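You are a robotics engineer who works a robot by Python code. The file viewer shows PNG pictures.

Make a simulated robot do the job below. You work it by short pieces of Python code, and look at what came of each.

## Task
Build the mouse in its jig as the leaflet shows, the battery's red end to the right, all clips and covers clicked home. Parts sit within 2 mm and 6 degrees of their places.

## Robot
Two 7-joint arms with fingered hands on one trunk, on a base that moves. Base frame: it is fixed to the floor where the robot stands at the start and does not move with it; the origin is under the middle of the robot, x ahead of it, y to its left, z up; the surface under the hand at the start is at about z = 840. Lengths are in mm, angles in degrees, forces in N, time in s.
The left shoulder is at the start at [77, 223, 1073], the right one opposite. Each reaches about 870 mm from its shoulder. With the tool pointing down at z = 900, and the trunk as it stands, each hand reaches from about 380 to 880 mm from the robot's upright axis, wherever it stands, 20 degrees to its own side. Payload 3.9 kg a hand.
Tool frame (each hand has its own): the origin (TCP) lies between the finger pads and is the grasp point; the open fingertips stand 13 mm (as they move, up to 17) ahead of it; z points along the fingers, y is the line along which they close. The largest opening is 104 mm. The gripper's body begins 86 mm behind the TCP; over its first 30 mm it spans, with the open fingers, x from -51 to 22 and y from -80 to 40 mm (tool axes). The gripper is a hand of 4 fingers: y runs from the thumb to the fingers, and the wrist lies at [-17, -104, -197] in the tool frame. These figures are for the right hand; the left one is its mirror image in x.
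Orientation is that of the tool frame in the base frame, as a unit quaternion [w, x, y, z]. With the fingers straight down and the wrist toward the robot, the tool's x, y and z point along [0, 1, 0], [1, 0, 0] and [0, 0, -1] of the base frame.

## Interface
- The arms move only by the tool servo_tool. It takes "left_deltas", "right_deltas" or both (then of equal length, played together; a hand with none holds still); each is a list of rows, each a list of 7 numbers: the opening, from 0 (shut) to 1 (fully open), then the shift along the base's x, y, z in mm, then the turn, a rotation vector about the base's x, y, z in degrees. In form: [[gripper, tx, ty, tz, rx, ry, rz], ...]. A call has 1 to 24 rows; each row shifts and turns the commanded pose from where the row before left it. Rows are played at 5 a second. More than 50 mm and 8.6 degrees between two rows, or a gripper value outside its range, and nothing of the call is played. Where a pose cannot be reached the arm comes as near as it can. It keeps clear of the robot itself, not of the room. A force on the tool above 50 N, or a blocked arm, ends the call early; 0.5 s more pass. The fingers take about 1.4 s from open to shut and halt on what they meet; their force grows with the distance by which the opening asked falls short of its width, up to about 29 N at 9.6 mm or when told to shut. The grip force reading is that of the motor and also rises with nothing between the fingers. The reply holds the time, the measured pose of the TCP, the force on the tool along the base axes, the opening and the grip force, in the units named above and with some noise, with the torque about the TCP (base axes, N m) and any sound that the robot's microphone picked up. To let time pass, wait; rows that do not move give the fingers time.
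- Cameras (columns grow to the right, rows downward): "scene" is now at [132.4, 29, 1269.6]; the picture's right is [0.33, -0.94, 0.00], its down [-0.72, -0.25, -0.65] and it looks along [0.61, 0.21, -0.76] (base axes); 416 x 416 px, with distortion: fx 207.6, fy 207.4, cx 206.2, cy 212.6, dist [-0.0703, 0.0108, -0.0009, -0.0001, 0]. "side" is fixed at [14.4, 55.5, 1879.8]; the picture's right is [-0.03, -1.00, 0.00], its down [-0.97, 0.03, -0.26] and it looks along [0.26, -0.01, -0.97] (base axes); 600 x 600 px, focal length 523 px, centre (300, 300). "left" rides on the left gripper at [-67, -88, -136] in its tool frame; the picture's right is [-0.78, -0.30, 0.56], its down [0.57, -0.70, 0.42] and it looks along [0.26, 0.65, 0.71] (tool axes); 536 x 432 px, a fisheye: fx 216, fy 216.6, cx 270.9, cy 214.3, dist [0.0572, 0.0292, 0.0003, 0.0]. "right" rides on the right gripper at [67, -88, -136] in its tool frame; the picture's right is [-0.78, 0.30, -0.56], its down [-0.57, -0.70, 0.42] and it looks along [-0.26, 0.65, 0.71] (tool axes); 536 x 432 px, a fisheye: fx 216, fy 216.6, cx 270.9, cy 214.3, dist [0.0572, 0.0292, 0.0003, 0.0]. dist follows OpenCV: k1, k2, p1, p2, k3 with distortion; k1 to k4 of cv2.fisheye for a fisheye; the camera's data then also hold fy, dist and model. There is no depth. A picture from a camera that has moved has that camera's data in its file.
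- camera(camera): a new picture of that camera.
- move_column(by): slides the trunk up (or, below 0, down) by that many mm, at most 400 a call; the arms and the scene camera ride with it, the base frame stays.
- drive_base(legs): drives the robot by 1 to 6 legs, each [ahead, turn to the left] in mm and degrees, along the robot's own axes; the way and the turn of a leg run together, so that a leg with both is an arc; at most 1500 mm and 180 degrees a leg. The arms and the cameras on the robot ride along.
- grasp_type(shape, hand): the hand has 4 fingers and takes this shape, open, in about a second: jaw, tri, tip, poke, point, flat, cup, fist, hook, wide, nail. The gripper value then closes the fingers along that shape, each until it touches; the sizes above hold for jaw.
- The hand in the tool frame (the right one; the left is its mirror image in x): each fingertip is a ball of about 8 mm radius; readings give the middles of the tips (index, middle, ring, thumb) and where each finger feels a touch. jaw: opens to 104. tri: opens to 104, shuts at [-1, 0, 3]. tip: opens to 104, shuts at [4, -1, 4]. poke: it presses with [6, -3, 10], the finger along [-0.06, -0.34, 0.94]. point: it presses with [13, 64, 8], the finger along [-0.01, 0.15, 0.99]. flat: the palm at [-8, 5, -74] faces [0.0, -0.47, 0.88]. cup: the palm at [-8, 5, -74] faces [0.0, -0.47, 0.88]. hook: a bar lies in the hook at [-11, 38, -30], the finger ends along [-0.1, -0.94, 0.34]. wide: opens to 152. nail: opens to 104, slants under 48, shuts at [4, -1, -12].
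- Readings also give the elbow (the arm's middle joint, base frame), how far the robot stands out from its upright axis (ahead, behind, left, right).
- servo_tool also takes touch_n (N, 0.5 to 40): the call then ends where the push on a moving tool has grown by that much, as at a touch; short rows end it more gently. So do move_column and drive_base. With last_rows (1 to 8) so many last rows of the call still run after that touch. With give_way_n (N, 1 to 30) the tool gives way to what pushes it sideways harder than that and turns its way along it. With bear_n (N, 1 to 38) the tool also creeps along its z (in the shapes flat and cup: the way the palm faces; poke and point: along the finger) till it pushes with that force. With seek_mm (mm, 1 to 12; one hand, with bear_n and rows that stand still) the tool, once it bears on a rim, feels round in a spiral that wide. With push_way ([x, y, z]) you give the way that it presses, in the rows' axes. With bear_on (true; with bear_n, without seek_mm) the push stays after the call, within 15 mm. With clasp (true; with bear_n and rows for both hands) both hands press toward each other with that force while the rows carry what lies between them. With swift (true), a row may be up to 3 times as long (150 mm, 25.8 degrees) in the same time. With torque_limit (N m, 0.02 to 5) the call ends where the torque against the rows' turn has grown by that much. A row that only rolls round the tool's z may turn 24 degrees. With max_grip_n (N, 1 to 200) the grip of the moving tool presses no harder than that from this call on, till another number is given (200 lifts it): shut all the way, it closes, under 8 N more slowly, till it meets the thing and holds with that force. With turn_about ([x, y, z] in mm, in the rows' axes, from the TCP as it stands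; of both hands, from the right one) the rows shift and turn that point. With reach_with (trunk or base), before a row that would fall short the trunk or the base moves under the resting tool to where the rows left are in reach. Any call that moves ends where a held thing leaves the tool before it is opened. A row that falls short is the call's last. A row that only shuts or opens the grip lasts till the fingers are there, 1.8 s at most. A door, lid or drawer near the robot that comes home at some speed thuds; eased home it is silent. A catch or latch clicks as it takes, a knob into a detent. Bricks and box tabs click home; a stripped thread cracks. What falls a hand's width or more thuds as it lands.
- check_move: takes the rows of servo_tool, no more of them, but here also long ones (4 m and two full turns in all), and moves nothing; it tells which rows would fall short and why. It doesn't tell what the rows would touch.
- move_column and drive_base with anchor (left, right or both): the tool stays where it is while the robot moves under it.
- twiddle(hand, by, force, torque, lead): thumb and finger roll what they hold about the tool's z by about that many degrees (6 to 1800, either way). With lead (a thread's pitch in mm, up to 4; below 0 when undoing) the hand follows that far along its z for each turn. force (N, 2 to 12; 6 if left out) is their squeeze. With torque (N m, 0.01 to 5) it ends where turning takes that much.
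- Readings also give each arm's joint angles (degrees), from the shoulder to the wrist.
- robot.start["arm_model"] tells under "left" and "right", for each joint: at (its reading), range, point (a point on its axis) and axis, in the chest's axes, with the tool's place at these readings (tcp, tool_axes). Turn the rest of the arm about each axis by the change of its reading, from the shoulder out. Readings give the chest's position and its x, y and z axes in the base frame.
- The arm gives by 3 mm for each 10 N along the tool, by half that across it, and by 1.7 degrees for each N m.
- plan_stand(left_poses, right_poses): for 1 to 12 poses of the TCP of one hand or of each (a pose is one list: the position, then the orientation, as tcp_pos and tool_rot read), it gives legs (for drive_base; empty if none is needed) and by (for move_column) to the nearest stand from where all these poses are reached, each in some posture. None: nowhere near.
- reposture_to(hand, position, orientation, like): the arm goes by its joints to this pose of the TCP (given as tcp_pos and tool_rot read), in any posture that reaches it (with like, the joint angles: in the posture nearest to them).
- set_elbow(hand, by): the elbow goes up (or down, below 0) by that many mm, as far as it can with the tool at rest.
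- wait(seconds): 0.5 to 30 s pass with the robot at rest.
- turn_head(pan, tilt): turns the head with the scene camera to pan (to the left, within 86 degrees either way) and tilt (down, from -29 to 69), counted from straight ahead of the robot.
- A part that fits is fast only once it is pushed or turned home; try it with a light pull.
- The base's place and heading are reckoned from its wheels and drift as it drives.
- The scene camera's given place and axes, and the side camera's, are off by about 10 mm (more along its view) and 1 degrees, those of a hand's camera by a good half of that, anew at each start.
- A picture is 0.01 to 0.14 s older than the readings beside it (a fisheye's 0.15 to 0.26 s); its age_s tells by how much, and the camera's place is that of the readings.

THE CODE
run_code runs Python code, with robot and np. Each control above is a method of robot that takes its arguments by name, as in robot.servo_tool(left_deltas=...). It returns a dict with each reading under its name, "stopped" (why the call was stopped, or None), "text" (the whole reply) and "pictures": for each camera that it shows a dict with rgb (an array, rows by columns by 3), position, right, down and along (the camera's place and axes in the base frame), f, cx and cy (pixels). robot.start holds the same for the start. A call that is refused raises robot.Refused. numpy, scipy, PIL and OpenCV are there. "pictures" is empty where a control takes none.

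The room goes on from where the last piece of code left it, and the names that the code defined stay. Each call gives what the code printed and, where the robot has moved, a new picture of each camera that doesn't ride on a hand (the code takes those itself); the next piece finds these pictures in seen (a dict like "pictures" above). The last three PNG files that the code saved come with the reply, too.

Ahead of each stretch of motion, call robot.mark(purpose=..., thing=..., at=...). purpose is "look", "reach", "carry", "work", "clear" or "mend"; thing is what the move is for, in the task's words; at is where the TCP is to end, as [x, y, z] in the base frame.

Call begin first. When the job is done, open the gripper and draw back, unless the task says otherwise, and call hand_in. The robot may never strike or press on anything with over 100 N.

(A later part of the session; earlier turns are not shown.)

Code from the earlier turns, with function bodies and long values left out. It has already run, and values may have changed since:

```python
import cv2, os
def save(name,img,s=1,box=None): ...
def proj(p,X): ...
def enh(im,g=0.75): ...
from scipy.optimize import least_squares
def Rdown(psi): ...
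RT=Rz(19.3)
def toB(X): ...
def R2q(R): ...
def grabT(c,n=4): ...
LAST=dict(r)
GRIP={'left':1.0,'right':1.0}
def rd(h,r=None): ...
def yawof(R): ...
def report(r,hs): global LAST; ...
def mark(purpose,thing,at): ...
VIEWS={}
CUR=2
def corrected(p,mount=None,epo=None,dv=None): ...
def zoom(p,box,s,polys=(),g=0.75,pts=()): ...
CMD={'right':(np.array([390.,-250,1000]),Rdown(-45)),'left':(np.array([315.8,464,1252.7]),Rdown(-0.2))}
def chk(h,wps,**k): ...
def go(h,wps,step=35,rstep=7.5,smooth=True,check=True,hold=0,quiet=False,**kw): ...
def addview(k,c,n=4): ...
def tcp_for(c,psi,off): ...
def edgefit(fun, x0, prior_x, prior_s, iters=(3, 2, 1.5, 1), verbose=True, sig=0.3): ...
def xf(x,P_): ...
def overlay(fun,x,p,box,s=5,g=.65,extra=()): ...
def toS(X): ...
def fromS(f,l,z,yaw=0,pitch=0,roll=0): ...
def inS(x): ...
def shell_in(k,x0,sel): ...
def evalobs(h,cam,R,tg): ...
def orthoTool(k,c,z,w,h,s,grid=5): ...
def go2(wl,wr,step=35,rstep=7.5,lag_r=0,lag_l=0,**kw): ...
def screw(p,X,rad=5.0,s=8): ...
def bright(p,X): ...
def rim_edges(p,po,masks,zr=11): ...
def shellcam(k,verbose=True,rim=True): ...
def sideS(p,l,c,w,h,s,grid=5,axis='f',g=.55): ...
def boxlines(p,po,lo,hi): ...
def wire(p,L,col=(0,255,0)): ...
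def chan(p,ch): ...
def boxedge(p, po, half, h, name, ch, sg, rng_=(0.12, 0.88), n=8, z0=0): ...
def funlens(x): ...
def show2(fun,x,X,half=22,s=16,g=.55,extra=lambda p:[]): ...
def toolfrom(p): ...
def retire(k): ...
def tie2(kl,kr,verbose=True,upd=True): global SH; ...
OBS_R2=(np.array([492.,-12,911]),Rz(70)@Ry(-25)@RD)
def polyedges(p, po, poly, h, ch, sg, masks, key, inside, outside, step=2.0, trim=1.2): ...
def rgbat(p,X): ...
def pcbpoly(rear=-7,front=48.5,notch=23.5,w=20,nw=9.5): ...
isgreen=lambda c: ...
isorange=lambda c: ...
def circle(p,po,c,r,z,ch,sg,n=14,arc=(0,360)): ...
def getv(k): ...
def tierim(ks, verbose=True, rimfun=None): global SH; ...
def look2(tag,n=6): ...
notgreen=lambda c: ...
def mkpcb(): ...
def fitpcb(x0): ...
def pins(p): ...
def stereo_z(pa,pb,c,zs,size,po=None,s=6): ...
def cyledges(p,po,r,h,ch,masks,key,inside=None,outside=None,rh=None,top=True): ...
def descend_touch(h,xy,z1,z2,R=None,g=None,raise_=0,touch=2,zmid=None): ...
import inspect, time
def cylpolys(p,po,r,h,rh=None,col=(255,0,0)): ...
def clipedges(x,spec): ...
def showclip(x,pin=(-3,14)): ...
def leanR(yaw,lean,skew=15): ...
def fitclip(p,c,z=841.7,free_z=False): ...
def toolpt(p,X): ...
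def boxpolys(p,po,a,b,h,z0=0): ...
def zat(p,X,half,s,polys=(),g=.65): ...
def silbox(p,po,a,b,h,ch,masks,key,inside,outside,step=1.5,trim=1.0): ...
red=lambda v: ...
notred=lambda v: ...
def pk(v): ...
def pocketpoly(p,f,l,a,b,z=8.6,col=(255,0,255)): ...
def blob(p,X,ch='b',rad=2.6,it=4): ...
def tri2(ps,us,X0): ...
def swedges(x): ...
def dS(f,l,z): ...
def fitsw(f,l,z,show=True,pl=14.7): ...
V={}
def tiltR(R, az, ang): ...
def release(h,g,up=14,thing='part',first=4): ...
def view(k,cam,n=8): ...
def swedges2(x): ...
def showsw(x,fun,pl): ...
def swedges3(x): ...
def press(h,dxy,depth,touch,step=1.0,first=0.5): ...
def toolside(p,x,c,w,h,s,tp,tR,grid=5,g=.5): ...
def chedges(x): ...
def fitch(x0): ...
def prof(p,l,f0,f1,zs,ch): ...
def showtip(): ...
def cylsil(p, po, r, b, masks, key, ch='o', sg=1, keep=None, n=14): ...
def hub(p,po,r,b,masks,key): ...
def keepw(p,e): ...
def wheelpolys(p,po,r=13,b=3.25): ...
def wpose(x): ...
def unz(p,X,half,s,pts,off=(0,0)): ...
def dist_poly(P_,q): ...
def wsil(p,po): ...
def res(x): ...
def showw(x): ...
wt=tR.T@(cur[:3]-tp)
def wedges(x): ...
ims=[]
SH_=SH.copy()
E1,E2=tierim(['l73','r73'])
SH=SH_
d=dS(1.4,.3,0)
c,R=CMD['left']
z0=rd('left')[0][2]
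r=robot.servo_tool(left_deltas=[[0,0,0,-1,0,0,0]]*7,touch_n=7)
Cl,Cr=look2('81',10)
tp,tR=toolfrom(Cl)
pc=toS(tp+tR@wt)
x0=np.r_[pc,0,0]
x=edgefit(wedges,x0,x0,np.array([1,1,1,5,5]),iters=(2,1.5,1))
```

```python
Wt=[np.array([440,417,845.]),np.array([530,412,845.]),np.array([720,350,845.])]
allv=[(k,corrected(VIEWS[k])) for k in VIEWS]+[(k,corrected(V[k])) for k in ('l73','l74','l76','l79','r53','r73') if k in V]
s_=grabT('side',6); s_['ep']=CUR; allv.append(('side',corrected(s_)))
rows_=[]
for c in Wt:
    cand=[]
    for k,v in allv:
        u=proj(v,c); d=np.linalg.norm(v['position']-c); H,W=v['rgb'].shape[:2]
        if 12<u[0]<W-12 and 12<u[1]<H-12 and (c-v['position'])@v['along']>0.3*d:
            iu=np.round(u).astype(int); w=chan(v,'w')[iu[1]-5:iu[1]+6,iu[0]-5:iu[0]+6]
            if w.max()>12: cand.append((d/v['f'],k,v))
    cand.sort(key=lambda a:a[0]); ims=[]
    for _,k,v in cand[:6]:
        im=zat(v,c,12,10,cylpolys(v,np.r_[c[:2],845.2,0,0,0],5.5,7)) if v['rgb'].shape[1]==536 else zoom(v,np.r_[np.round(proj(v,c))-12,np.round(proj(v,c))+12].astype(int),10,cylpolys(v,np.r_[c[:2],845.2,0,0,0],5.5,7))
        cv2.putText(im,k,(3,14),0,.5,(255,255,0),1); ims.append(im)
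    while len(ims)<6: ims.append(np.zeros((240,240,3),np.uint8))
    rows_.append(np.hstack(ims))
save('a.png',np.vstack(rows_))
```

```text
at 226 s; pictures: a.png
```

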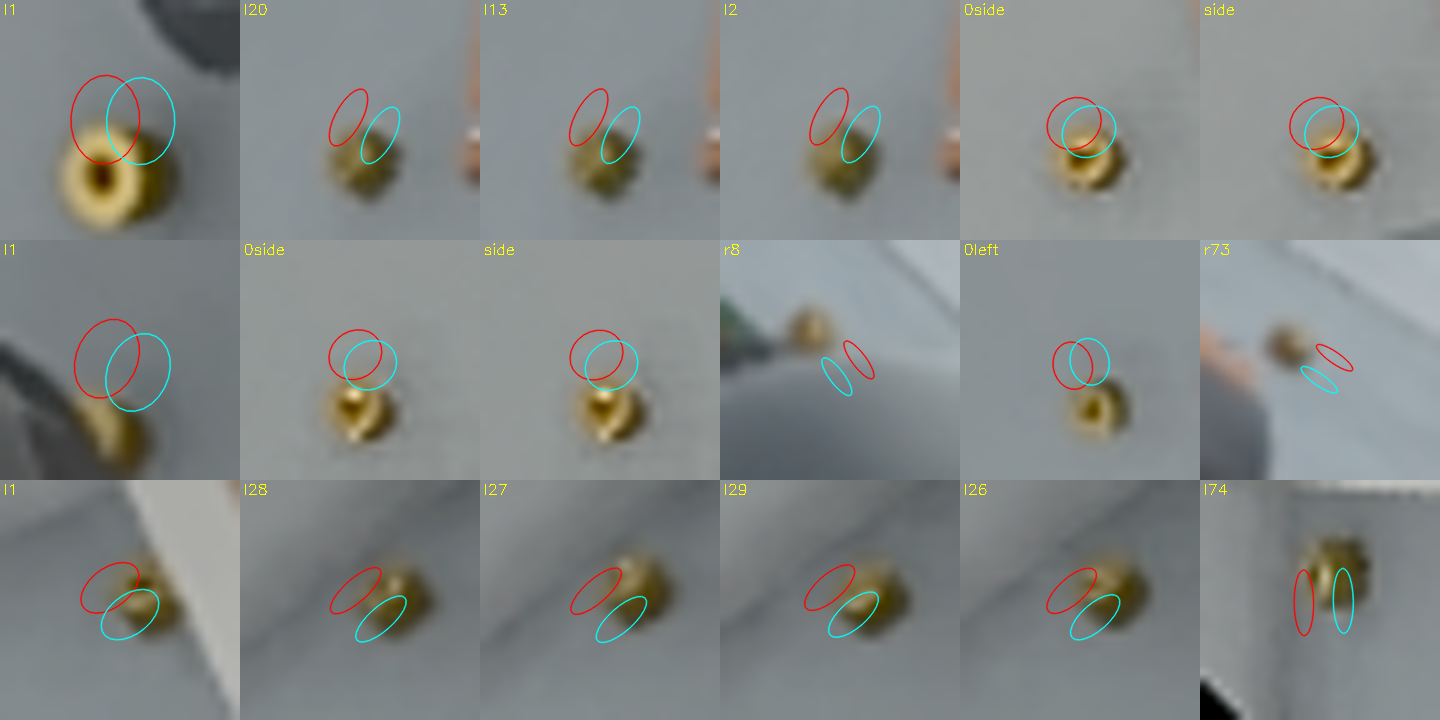

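```python
D_=dict(allv)
def cen(v,c,uv):  # uv in the 240 px tiles
    return (np.array(uv,float)+.5)/10-.5+np.round(proj(v,c))-12
obs=[[('l1',(118,178)),('l20',(124,165)),('side',(133,163))],[('side',(128,170)),('0left',(136,170)),('r8',(90,90)),('r73',(88,106))],[('l28',(158,122)),('l74',(135,95)),('l1',(148,120))]]
WP=[]
for c,o in zip(Wt,obs):
    s=least_squares(lambda X:np.concatenate([proj(D_[k],np.r_[X,845])-cen(D_[k],c,uv) for k,uv in o]),c[:2]); print(np.round(s.x,1),np.round(s.fun,1)); WP.append(s.x)
v=D_['l1']
def wfun(x,v=v):
    po=np.r_[x[:2],841.7,0,0,0]; cam=v['position']-po[:3]; az=np.degrees(np.arctan2(cam[1],cam[0]))
    return [circle(v,po,(0,0),x[2],x[3],'w',-1,12,(az+95,az+280)),circle(v,po,(0,0),x[2],0,'w',-1,12,(az-80,az+95)),circle(v,po,(0,0),x[2],x[3],'y',-1,8,(az-55,az+70)),circle(v,po,(0,0),x[4],x[3],'y',1,10)]
x0=np.r_[WP[0],6,7,2.2]; x=edgefit(wfun,x0,x0,np.array([3,3,1,2,1]),iters=(2,1.5,1))
c_=np.round(proj(v,np.r_[WP[0],845])).astype(int); save('a.png',overlay(wfun,x,v,np.r_[c_-12,c_+12],20))
R3=leanR(-70,-15,-11); print(R3[:,2])
for R_,nm in ((Rdown(-65),'-65'),(Rdown(-45),'-45')):
    p_=tcp_for(np.r_[WP[2],844],R_,(-4.5,-2,-4.6))
    print(nm,robot.plan_stand(left_poses=[[*[float(a) for a in toB(p_)],*[float(a) for a in R2q(RT@R_)]]])['text'])
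```

```text
[432.5 416.9] [ 0.2  0.2 -0.6 -0.2  0.  -0.2]
[518.7 414.6] [-0.3  0.2  0.5 -0.1  0.5  0.3 -0.  -0.3]
[716.3 344.6] [-0.3 -0.6 -0.2  0.1  0.1  0.5]
x [432.92 418.18   5.79   5.45   2.42] 
sd [0.15 0.42 0.14 0.55 0.19]
edges [(12, 12, 0.01), (10, 12, 0.37), (8, 8, 0.01), (10, 10, 0.03)]
[ 0.25563255  0.04048822 -0.96592583]
-65 legs: [[0.0, 18.4], [237.2, 0.0], [0.0, -18.4]]
by: 0.0
-45 legs: [[225.0, 0.0]]
by: 0.0
at 226 s; pictures: scene, side, a.png
```

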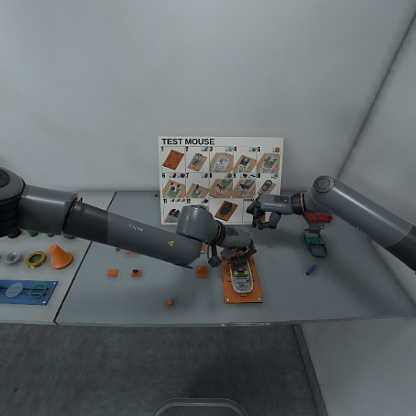

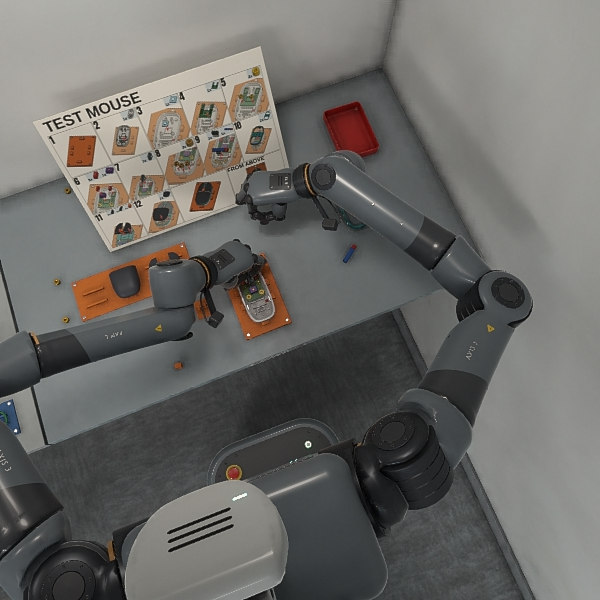

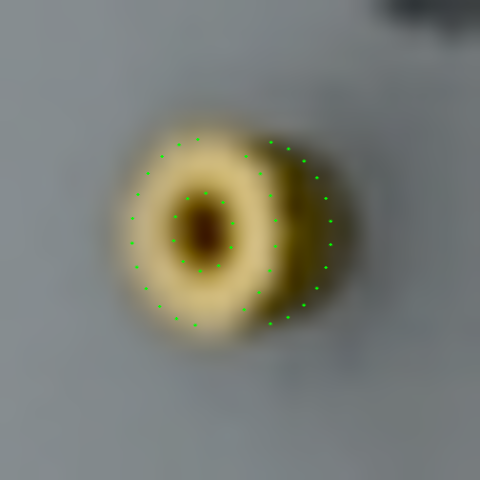

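```python
offL=np.array([-4.3,-1.3,-4.6])
RL=Rdown(3); pL=tcp_for(np.r_[WP[0],840.3],RL,offL)
c=CMD['left'][0].copy(); CMD_=CMD['left']; CMD['left']=(c+[0,0,20],CMD_[1])
wps=[(c+[-5,40,42],None,0.15),(pL+[-40,-70,62],RL,0.18),(pL+[0,0,20],RL,0.18,20)]
ok=chk('left',wps); CMD['left']=CMD_
assert ok
release('left',0.085,up=20,thing='wheel',first=6)
mark('reach','brass weight',pL+[0,0,20])
go('left',wps,hold=3)
Pl=view('l82','left'); Pr=view('r82','right'); Pr=tierim(['r82'])[0]
def fitweight(v,c,z=841.7):
    def wfun(x):
        po=np.r_[x[:2],z,0,0,0]; cam=v['position']-po[:3]; az=np.degrees(np.arctan2(cam[1],cam[0]))
        return [circle(v,po,(0,0),x[2],x[3],'w',-1,10,(az+100,az+275)),circle(v,po,(0,0),x[2],0,'y',1,10,(az-70,az+85)),circle(v,po,(0,0),x[2],x[3],'y',-1,8,(az-55,az+70)),circle(v,po,(0,0),x[4],x[3],'y',1,10)]
    x0=np.r_[c[:2],6.2,7,2.3]; x=edgefit(wfun,x0,x0,np.array([3,3,.5,.7,.4]),iters=(3,2,1.5,1))
    c_=np.round(proj(v,np.r_[x[:2],845])).astype(int); return x,overlay(wfun,x,v,np.r_[c_-22,c_+22],16)
xq,a=fitweight(Pl,WP[0])
save('a.png',np.hstack([a,zat(Pr,xf(SH,[35,0,15]),22,16,wheelpolys(Pr,fromS(35.1,0,15.5)),g=.6)])); save('b.png',np.hstack([sideS(Pr,-8.7,(35,16),36,32,20,grid=2),sideS(Pr,-3.25,(35,16),36,32,20,grid=2)]))
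```

```text
18 rows: every row is in reach
left t=227.2 p=[383.6  39.2 882.7] cam-p=[384.9  37.8 881.9] yaw -64.1 tilt [ 0.2  -7.14] F=[0.4 0.3 0.2] M=[-0.04  0.04 -0.01] w=8.6 gf=0.1 q [  89   44 -104  111   51  -21   50] elb [ 245  464 1208] chest z 1167.6
  >> left joints allow a turn about the tool's z of: [10.0, -150.0]
left t=231.7 p=[431.4 423.  854.4] cam-p=[431.4 423.7 856.9] yaw 3.2 tilt [0.27 0.24] F=[ 0.7 -0.7  0.8] M=[0.02 0.02 0.01] w=17.9 gf=0.0 q [  70   88 -101  124   30  -43   88] elb [  88  631 1214] chest z 1167.6
  >> left_mean force: [0.1, 0.08, -0.3]
  >> right_mean force: [-0.07, -0.02, 0.16]
  >> left joints allow a turn about the tool's z of: [30.0, -110.0]
   cmd [433.5 421.3 855.7] out [563.0, 528.0]
l82 dv [-0.02 -0.69 -0.41  0.02  0.02 -0.07] 13 ['tNL']
r82 dv [-0.88 -0.37  0.38 -0.03  0.01 -0.05] 36 ['sFR', 'tNR']
tie [[-0.01, -1.01, 0.17]] [57, 62, 150] shell [-0.17  0.82  0.84  0.67]
x [431.97 416.85   5.85   6.61   2.16] 
sd [0.2  0.17 0.12 0.33 0.15]
edges [(10, 10, 0.13), (10, 10, 0.01), (7, 8, 0.14), (9, 10, 0.07)]
at 232 s; pictures: scene, side, a.png, b.png
```

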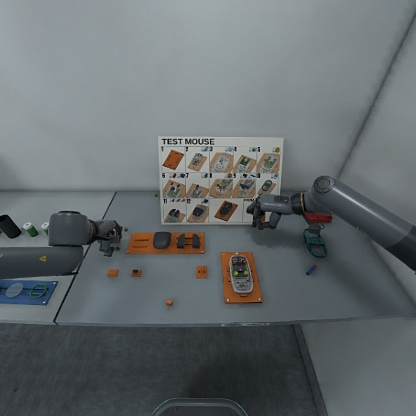

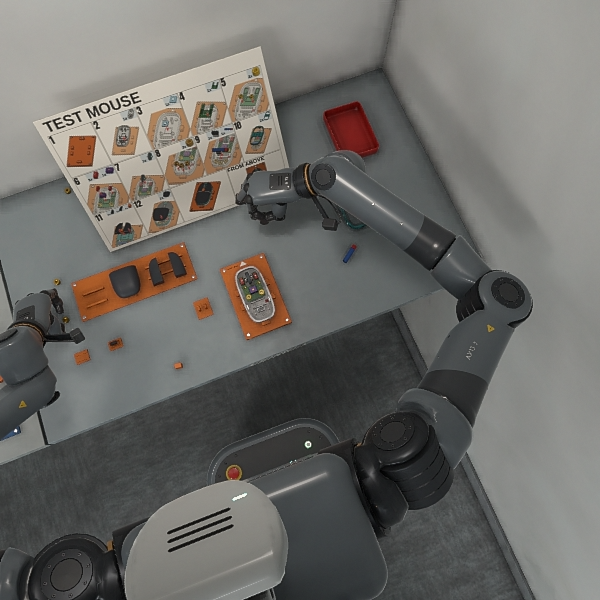

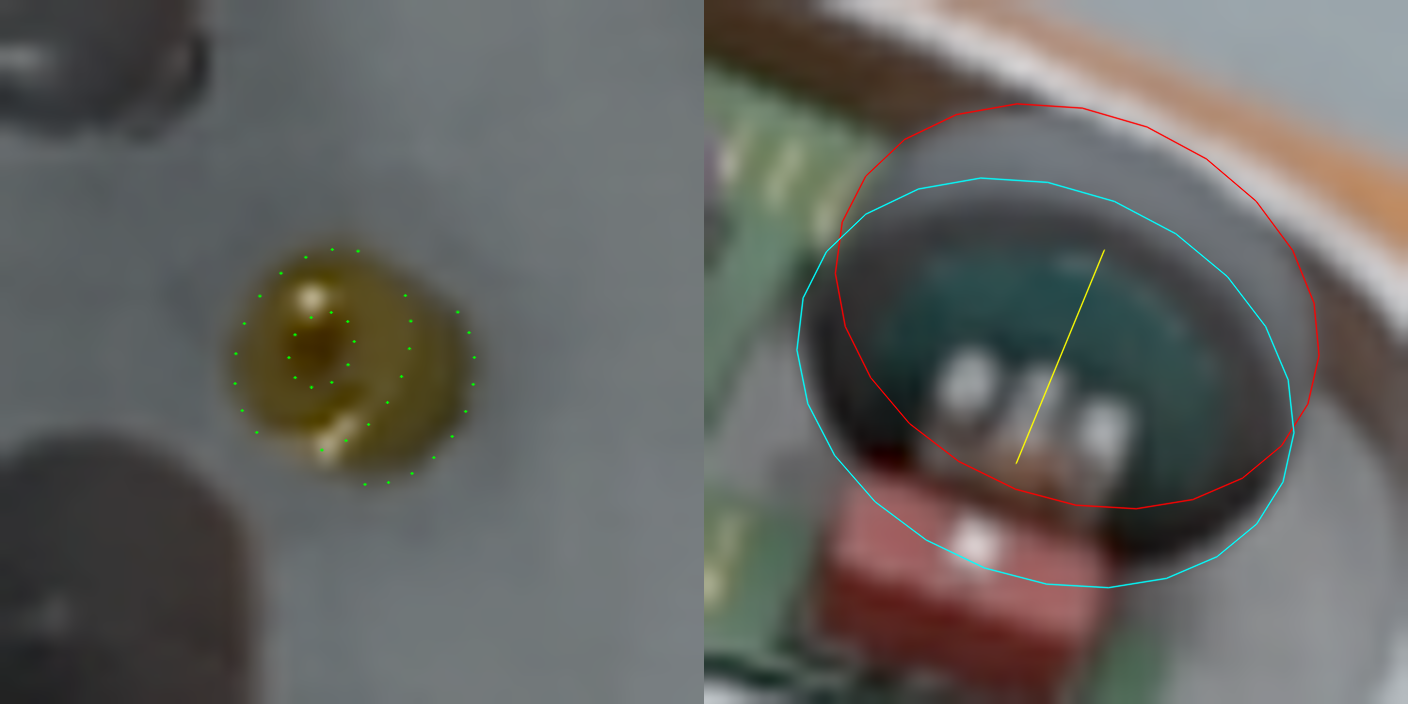

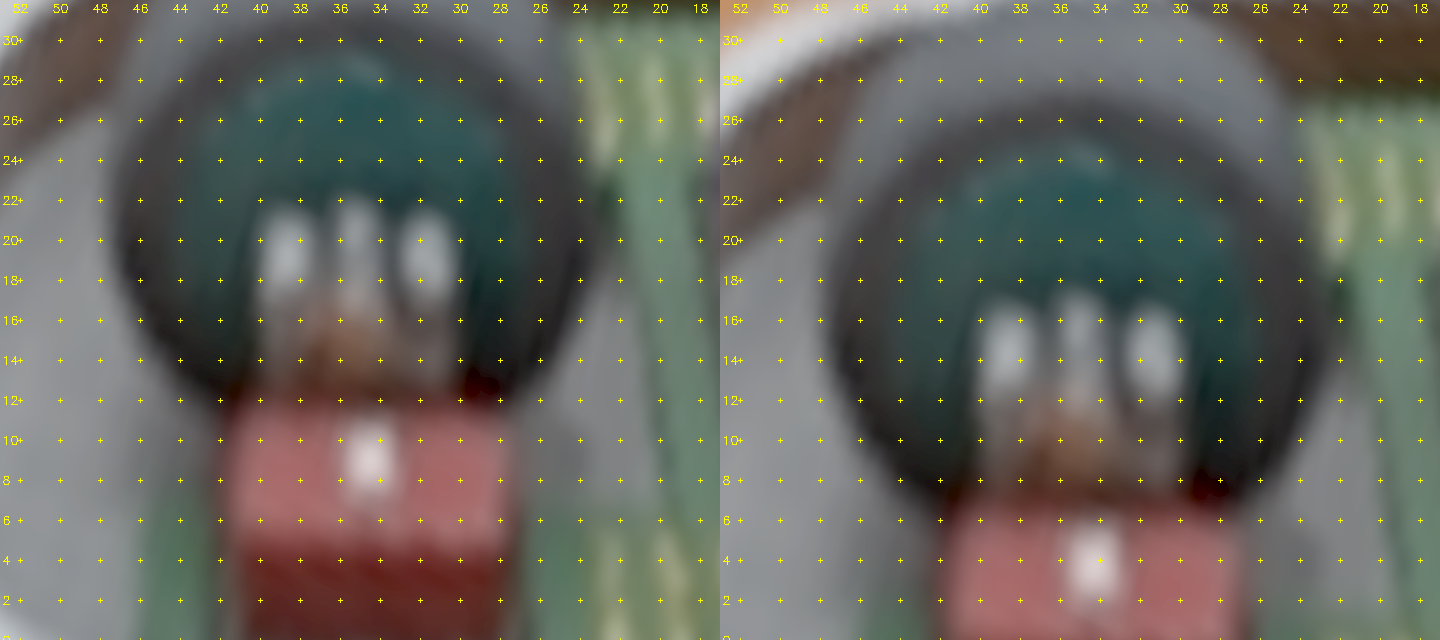

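```python
tpR,tRR=toolfrom(Pr); ball=np.array(LAST['right_fingertips'][0]); print(ball, tpR, CMD['right'][0])
top=xf(SH,[35.1,-0.5,28.3+7.2])
d=top-(tpR+tRR@ball); tg=CMD['right'][0]+d; print(tg)
mark('work','wheel',tg)
go('right',[(tg+[25,-10,22],None),(tg+[0,0,8],None,None,15)],hold=3)
Pr=view('r83','right'); Pr=tierim(['r83'])[0]; tpR,tRR=toolfrom(Pr); ball=np.array(LAST['right_fingertips'][0])
bS=toS(tpR+tRR@ball); print('ball',bS)
save('a.png',np.hstack([zat(Pr,xf(SH,[35,0,30]),35,10,wheelpolys(Pr,fromS(35.1,0,15.3)),g=.6),enh(Pr['rgb'],.7)[:, :350].repeat(2,0).repeat(2,1)[:700]]))
```

```text
[  5.5 -10.7  -0.8] [492.59798857 -10.9782114  911.54339461] [492. -12. 911.]
[387.74010002  44.30001358 887.80558345]
right t=233.8 p=[388.1  43.  895.3] cam-p=[387.9  45.  895.7] yaw 69.3 tilt [ 7.99 23.57] F=[-0.5 -0.6  0. ] M=[0.01 0.01 0.02] w=0.2 gf=0.0 q [ 34  76 -47 121 114 -28 -45] elb [  72 -339 1121] chest z 1167.9
  >> left_mean force: [-0.54, -0.24, -0.17]
  >> right_mean force: [0.02, 0.05, -0.04]
  >> right joints allow a turn about the tool's z of: [10.0, -170.0]
   cmd [387.7  44.3 895.8] out [562.0, 555.0]
r83 dv [-0.6   0.06  0.12 -0.02  0.09 -0.12] 8 ['sNR', 'tNR']
tie [[0.04, 0.43, -0.02]] [71, 70, 146] shell [-0.22  0.39  0.84  0.72]
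ball [34.21 -0.55 42.73]
at 234 s; pictures: scene, side, a.png
```

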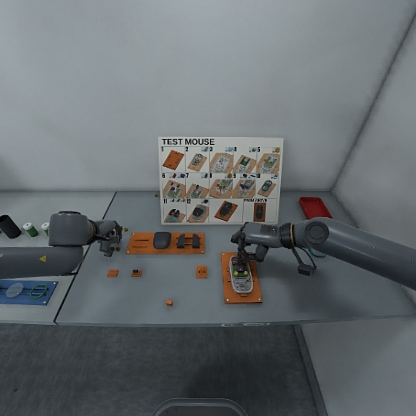

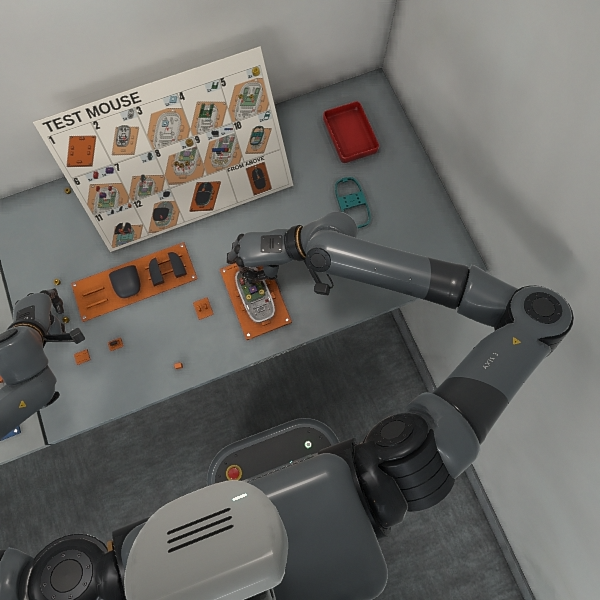

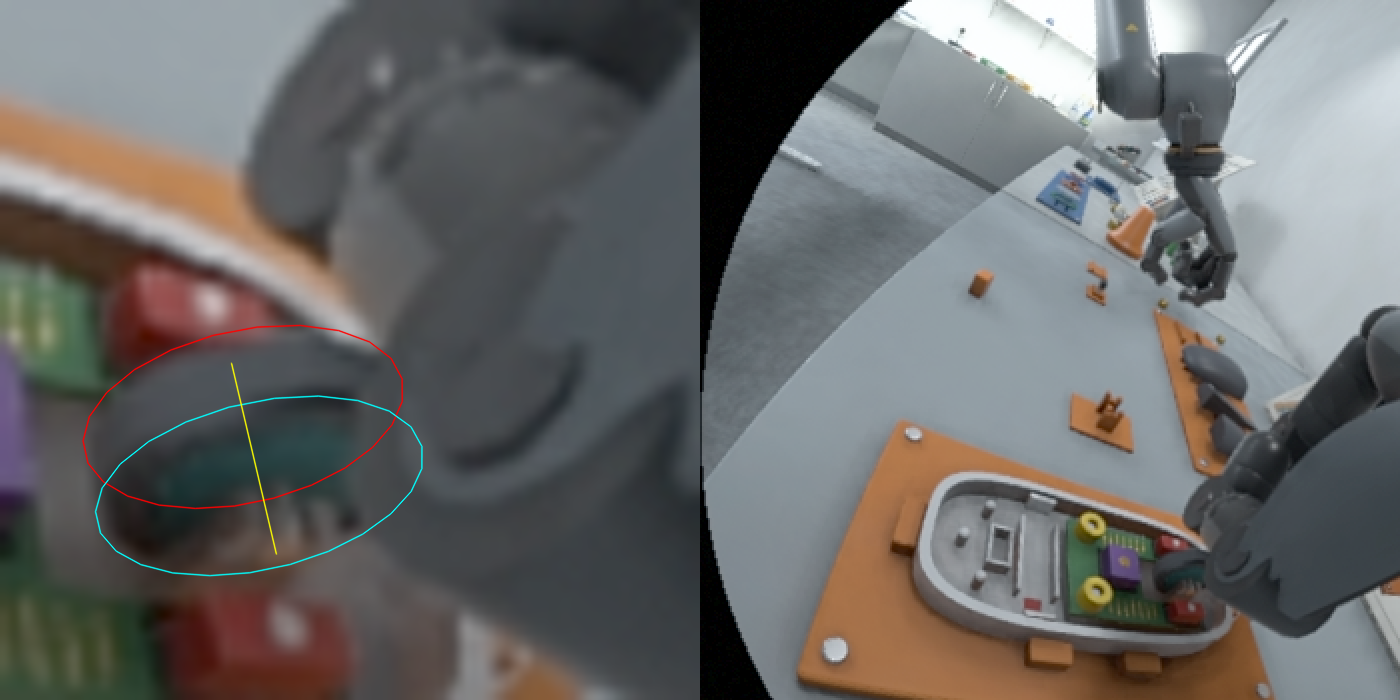

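```python
r=press('right',(0.9,-1.0),13,4.5,step=1.5,first=4); print(r['right_fingertips'][0])
Pr=view('r84','right'); Pr=tierim(['r84'])[0]; tpR,tRR=toolfrom(Pr); ball=np.array(LAST['right_fingertips'][0])
print('ball',toS(tpR+tRR@ball),'touch',None if LAST['right_touch'][0] is None else toS(tpR+tRR@np.array(LAST['right_touch'][0])))
save('a.png',zat(Pr,xf(SH,[35,0,25]),35,10,wheelpolys(Pr,fromS(35.1,0,15.3)),g=.6))
```

```text
right t=236.3 p=[390.3  43.  887.3] cam-p=[388.6  44.8 886.6] yaw 69.3 tilt [ 7.94 23.73] F=[-0.7  0.   0.4] M=[ 0.03 -0.03  0.  ] w=0.2 gf=0.0 q [ 34  75 -48 120 114 -28 -46] elb [  73 -337 1111] chest z 1167.9
  >> right_touch: [[5.6, -10.0, 4.5], -, -, -]
  >> right joints allow a turn about the tool's z of: [10.0, -170.0]
  >> stopped in row 9 (right hand): the force on the tool changed by as much as was asked; the commanded pose now lies on the row's line, as far along as the tool got
  STOPPED: stopped in row 9 (right hand): the force on the tool changed by as much as was asked; the commanded pose now lies on the row's line, as far along as the tool got
   cmd [390.3  43.  887.3] out [562.0, 554.0]
sank -8.0
[6.0, -8.3, 0.1]
r84 dv [-0.06 -0.05 -0.03 -0.11  0.1  -0.1 ] 7 ['sNR', 'tNR']
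tie [[0.02, -0.14, -0.33]] [61, 70, 131] shell [-0.24  0.54  0.84  0.92]
ball [36.    1.4  33.03] touch [36.44  1.57 28.32]
at 237 s; pictures: scene, side, a.png
```

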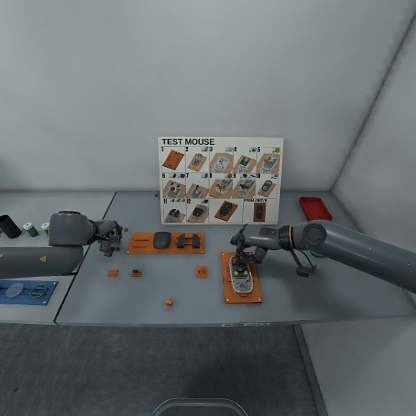

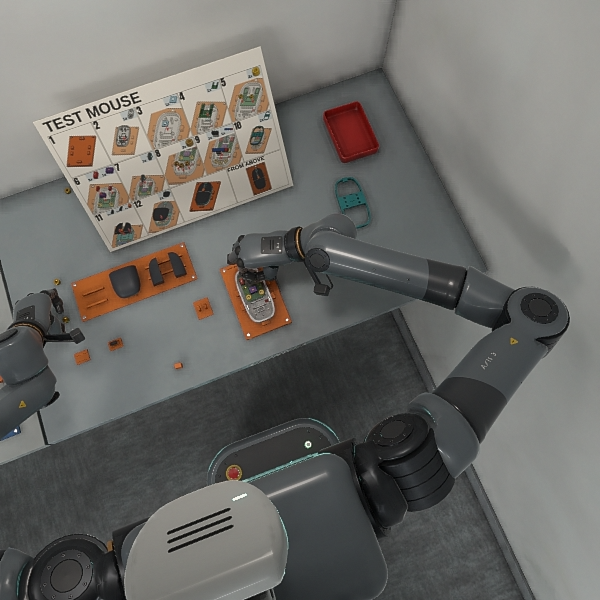

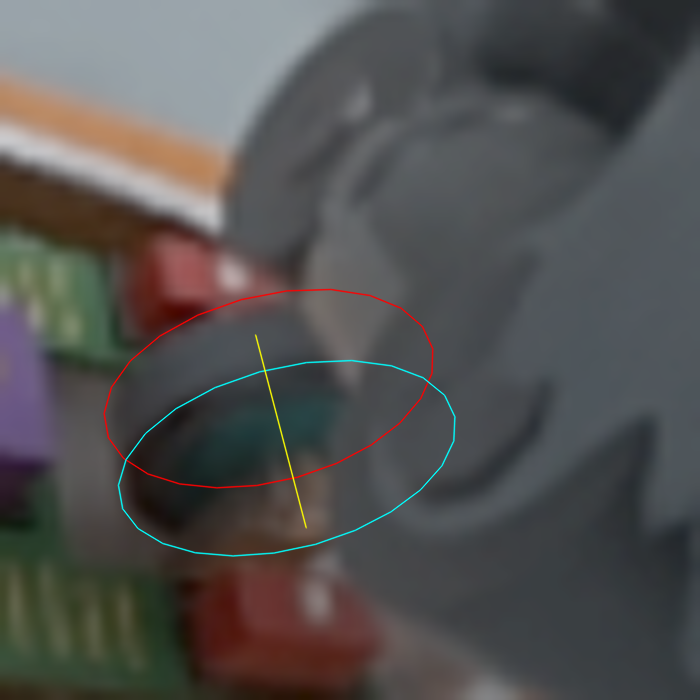

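```python
c=CMD['right'][0].copy(); OBS_R3=(np.array([452,-22,911.]),OBS_R2[1])
mark('clear','wheel',OBS_R3[0])
go('right',[(c+[0,-2,14],None,None,10),OBS_R3])
tp,tR=toolfrom(Pl)
want=tcp_for(np.r_[xq[:2],841.7],tR,(-4.3,-1.3,-5.5)); d=want-tp; print(d)
tgt=CMD['left'][0]+d*[.8,.8,1]
mark('reach','brass weight',tgt+[0,0,3])
r=descend_touch('left',tgt[:2],tgt[2]+4,tgt[2]-4,touch=2)
time.sleep(.3)
def checkpinch(h,k,off,polyfun,hz=0.3):
    addview(k,h,8); p=corrected(VIEWS[k]); retire(k); tp,tR=toolfrom(p)
    pc=tp+tR@np.array(off); print('pinch',np.round(pc,1),round(yawof(tR),1),LAST[h+'_fingertips'][::3])
    save('a.png',np.hstack([zat(p,pc,22,16),zat(p,pc,22,16,polyfun(p,pc-[0,0,hz],yawof(tR)))])); return p,pc
p,pc=checkpinch('left','l85',(-4.3,-1.3,-5.5),lambda p,c,y:cylpolys(p,np.r_[c+[0,0,3.4],0,0,0],6,6.8,2.2))
```

```text
right t=238.5 p=[451.2 -18.8 910. ] cam-p=[450.4 -20.  909.8] yaw 69.4 tilt [ 7.91 23.75] F=[ 0.7 -0.5  0.4] M=[-0.   -0.01 -0.01] w=0.2 gf=0.0 q [ 34  71 -38 104 124 -44 -57] elb [  85 -328 1102] chest z 1167.9
  >> right joints allow a turn about the tool's z of: [20.0, -150.0]
   cmd [452. -22. 911.] out [562.0, 549.0]
[  1.63001333  -1.70836047 -20.24018285]
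left t=240.9 p=[432.3 421.8 836.7] cam-p=[431.7 422.1 836.3] yaw 3.0 tilt [0.28 0.25] F=[-0.2  0.1  0.2] M=[-0.04  0.01 -0.02] w=19.4 gf=0.1 q [  68   86 -102  121   27  -42   91] elb [  97  630 1205] chest z 1167.9
  >> left joints allow a turn about the tool's z of: [30.0, -110.0]
  >> stopped in row 10 (left hand): the force on the tool changed by as much as was asked; the commanded pose now lies on the row's line, as far along as the tool got
  STOPPED: stopped in row 10 (left hand): the force on the tool changed by as much as was asked; the commanded pose now lies on the row's line, as far along as the tool got
pinch [430.6 417.7 841.8] 3.0 [[-8.8, 15.6, -11.2], [0.5, -17.9, -12.9]]
at 241 s; pictures: scene, side, a.png
```

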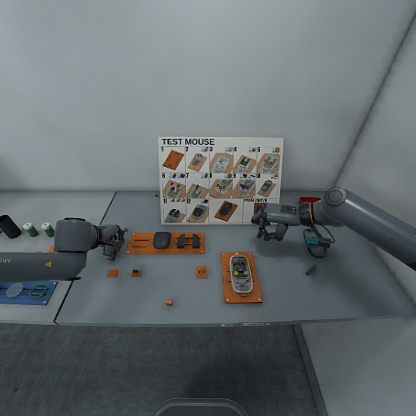

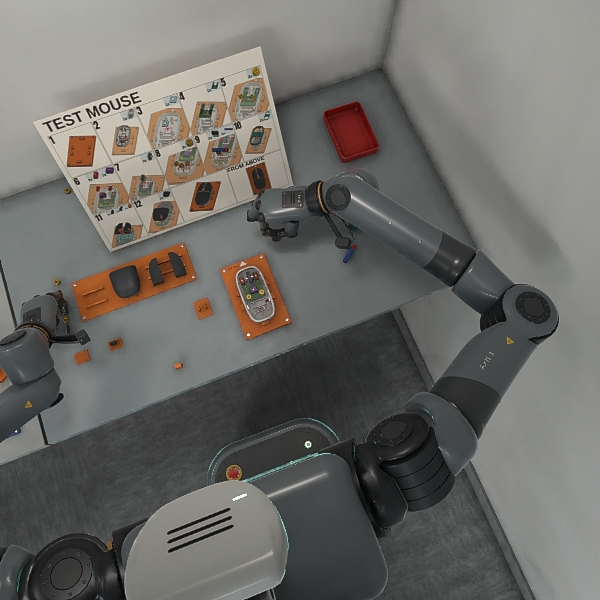

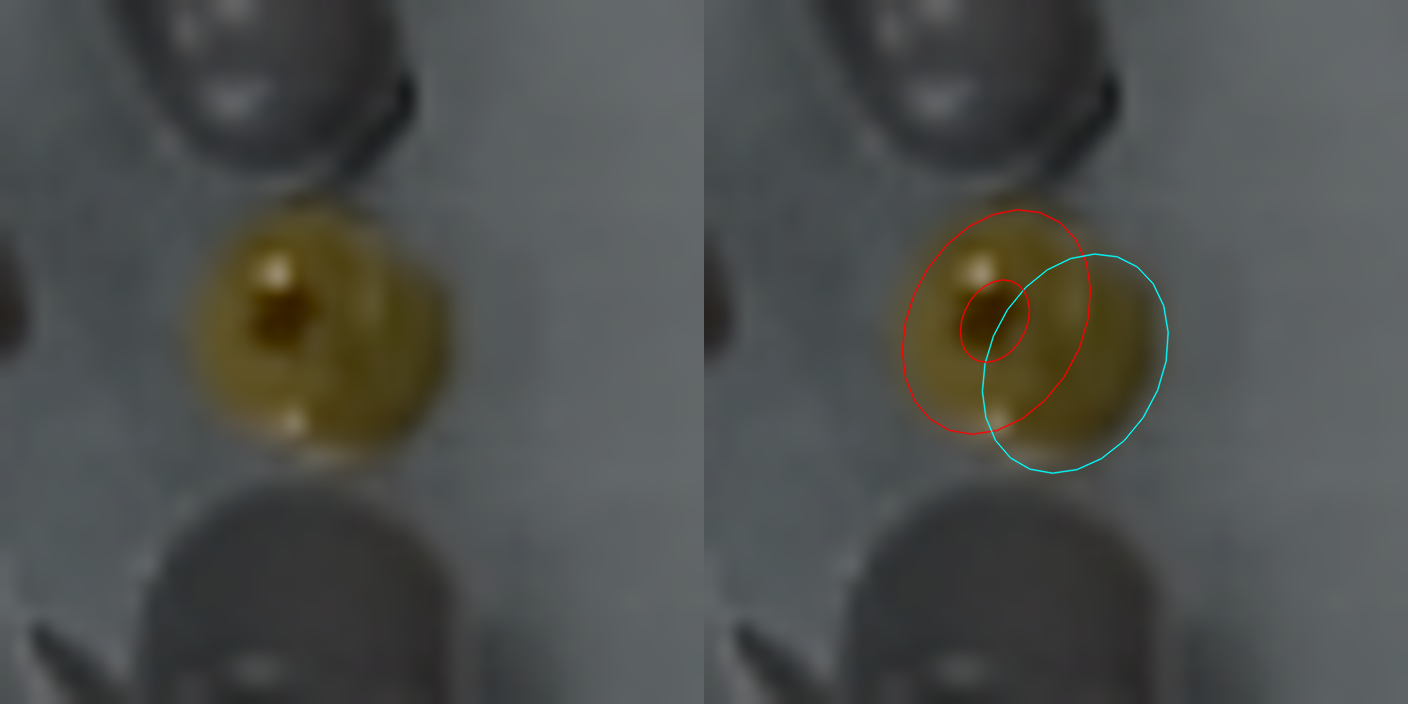

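```python
def pinch(h,g0,dl,grip=5):
    dl=np.array(dl,float)
    r=robot.servo_tool(**{h+'_deltas':[[g0,*[float(a) for a in toB(dl)],0,0,0],[0,0,0,0,0,0,0],[0,0,0,0,0,0,0]]},max_grip_n=grip); GRIP[h]=0; report(r,[h])
    CMD[h]=(CMD[h][0]+dl,CMD[h][1]); print(r[h+'_fingertips'][::3]); return r
r=pinch('left',.18,[0.3,0.4,3.3])
SH_=SH.copy(); Vs=[]
for ks in (['r83'],['l58'],['r70'],['l76'],['r82']):
    Vs.append(tierim(ks,verbose=False)[0]); Vs[-1]['SH']=SH.copy(); SH=SH_.copy()
def projS(v,P_): return proj(v,xf(v['SH'],P_))
PIN=[]
for f,l in [(-40,14),(-47,0),(-40,-14)]:
    obs=[]
    for v in Vs:
        u=projS(v,np.array([f,l,9.5]))
        if 12<u[0]<524 and 12<u[1]<420: obs.append((v,blob(v,xf(v['SH'],[f,l,9.5]),'y',2.4)))
    s=least_squares(lambda X:np.concatenate([projS(v,X)-u for v,u in obs]),np.array([f,l,9.5]),loss='soft_l1',f_scale=.3); print(np.round(s.x,2),np.round(s.fun,1)); PIN.append(s.x)
ims=[]
for v in Vs:
    pts=[(projS(v,X),(255,0,0)) for X in PIN]; c_=np.clip(np.round(projS(v,np.array([-38,0,6]))).astype(int),35,[500,396]); ims.append(zoom(v,np.r_[c_-35,c_+35],7,g=.6,pts=pts))
ims.append(ims[0]*0); save('a.png',np.vstack([np.hstack(ims[:3]),np.hstack(ims[3:])]))
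```

```text
left t=242.4 p=[432.9 421.9 839.2] cam-p=[433.2 422.2 841.1] yaw 3.2 tilt [0.26 0.24] F=[-0.4  0.   1.9] M=[-0.04 -0.01 -0.01] w=6.0 gf=4.8 q [  69   86 -102  122   28  -42   90] elb [  91  630 1206] chest z 1168.0
  >> left_mean force: [0.1, -0.22, 1.57]
  >> left_touch: [[-6.3, 3.4, -6.6], -, -, [-4.0, -8.3, -5.1]]
  >> right_mean force: [0.02, -0.3, 0.08]
  >> left joints allow a turn about the tool's z of: [30.0, -110.0]
[[-8.2, 8.7, -12.0], [0.6, -13.8, -13.7]]
[-40.07  14.22   9.64] [ 0.1  0.1 -0.1 -0.   0.1  0.3  0.1  0.2  0.1 -0.1]
[-47.25   0.3    9.66] [-0.2 -0.   0.1  0.   0.6 -0.4  0.4 -0.   0.1  0. ]
[-40.22 -13.59   9.51] [-0.4 -0.2 -0.   0.   0.3  0.  -0.   0.1  0.3  0.2]
at 242 s; pictures: scene, side, a.png
```

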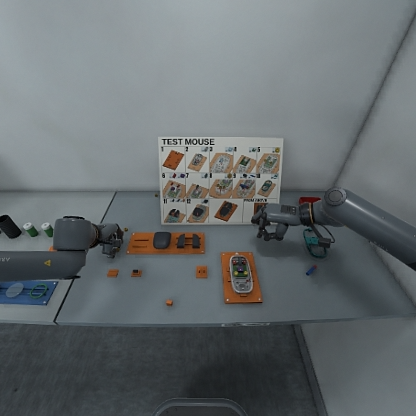

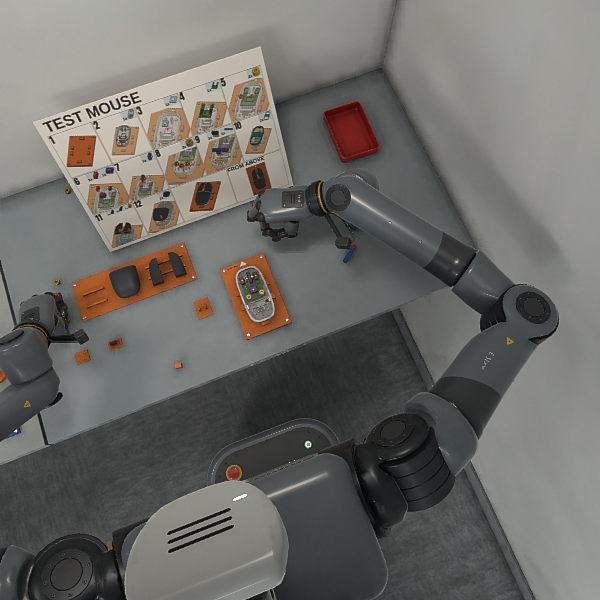

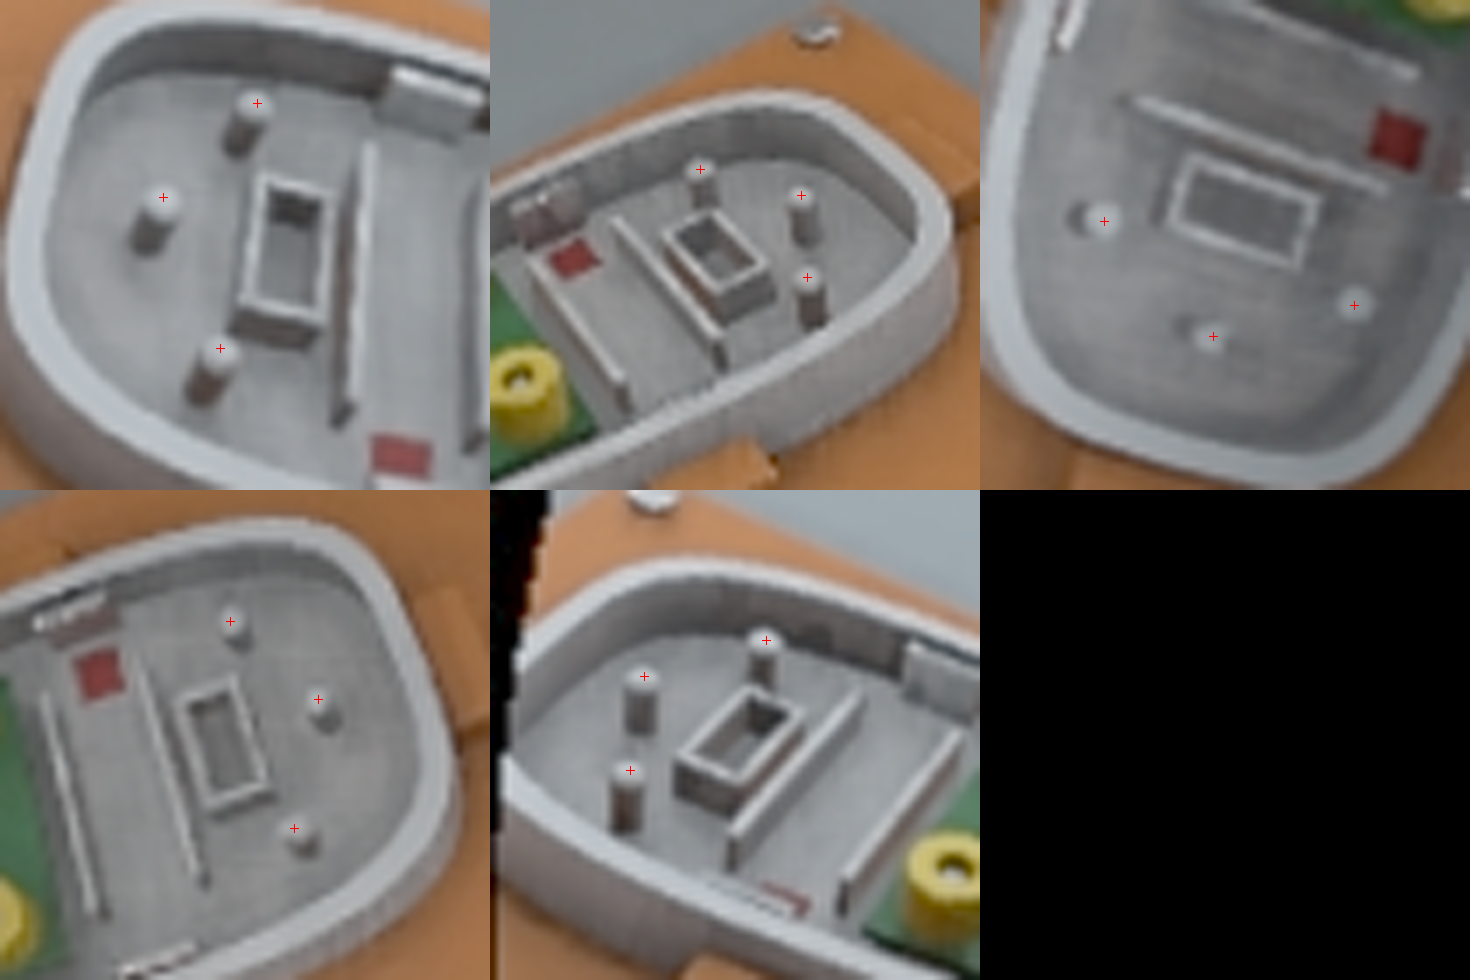

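```python
offWt=np.array([-4.8,-2.3,-0.6])
def carry(h,target_tcp,R,thing,lift=55,lat=None,app=16):
    c=CMD[h][0].copy(); d=target_tcp-c; d[2]=0; n=d/np.linalg.norm(d)
    wps=[(c+[0,0,16],None,None,8),(np.r_[(c+n*35)[:2],max(c[2]+lift,895)],None),(np.r_[(target_tcp-n*20)[:2],max(target_tcp[2]+32,895)],R),(target_tcp+[0,0,app],R),(target_tcp,R,None,8)]
    assert chk(h,wps); mark('carry',thing,target_tcp); return go(h,wps,hold=3)
RL=Rdown(0)
pP=tcp_for(xf(SH,[*PIN[0][:2],13.0]),RL,offWt)+[1.0,-1.5,-0.5]
r=carry('left',pP,RL,'brass weight')
Cl,Cr=look2('86',10)
tp,tR=toolfrom(Cl); pc=toS(tp+tR@offWt); print(pc)
def showwt(x,pin):
    po=np.r_[xf(SH,x[:3]),SH[3],x[3],x[4]]; pc_=po.copy(); pc_[:3]=xf(po,[0,0,x[6]/2]); pn=np.r_[xf(SH,[*pin[:2],5.8]),SH[3],0,0]
    save('a.png',np.vstack([np.hstack([zat(p,po[:3]+[0,0,1],17,14,g=.5),zat(p,po[:3]+[0,0,1],17,14,cylpolys(p,pc_,x[5],x[6],2.2),g=.5),zat(p,po[:3]+[0,0,1],17,14,cylpolys(p,pn,1.9,7.6),g=.5)]) for p in (Cl,Cr)]))
showwt(np.r_[pc,0,0,6,6.8],PIN[0])
```

```text
18 rows: every row is in reach
left t=246.8 p=[304.4  54.2 860.8] cam-p=[305.5  54.3 860.5] yaw 0.0 tilt [0.49 0.37] F=[ 0.5 -0.5  0.6] M=[0.01 0.01 0.03] w=4.7 gf=5.5 q [ 80  28 -97 122  36 -89 119] elb [ 260  407 1142] chest z 1169.6
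  >> left_mean force: [0.14, -0.12, -0.28]
  >> left_touch: [[-4.9, 3.1, -5.1], -, -, [-3.2, -8.4, -4.9]]
  >> right_mean force: [-0.01, 0.08, 0.39]
  >> left joints allow a turn about the tool's z of: [170.0, -60.0]
   cmd [307.2  52.9 861. ] out [330.0, 549.0]
l86 dv [-0.4   0.54  0.67  0.   -0.03 -0.04] 56 ['batt', 'frplate2', 'sNL', 'sNR']
r86 dv [ 0.03  0.18  1.22 -0.14  0.1  -0.11] 30 ['sFR', 'sNR', 'tNR']
tie [[-0.47, 0.82, 0.01], [-0.08, 0.34, -0.26]] [20, 57, 80, 38, 65, 126] shell [ 0.02 -0.05  0.84 -0.27]
[-41.8   14.61  12.66]
at 247 s; pictures: scene, side, a.png
```

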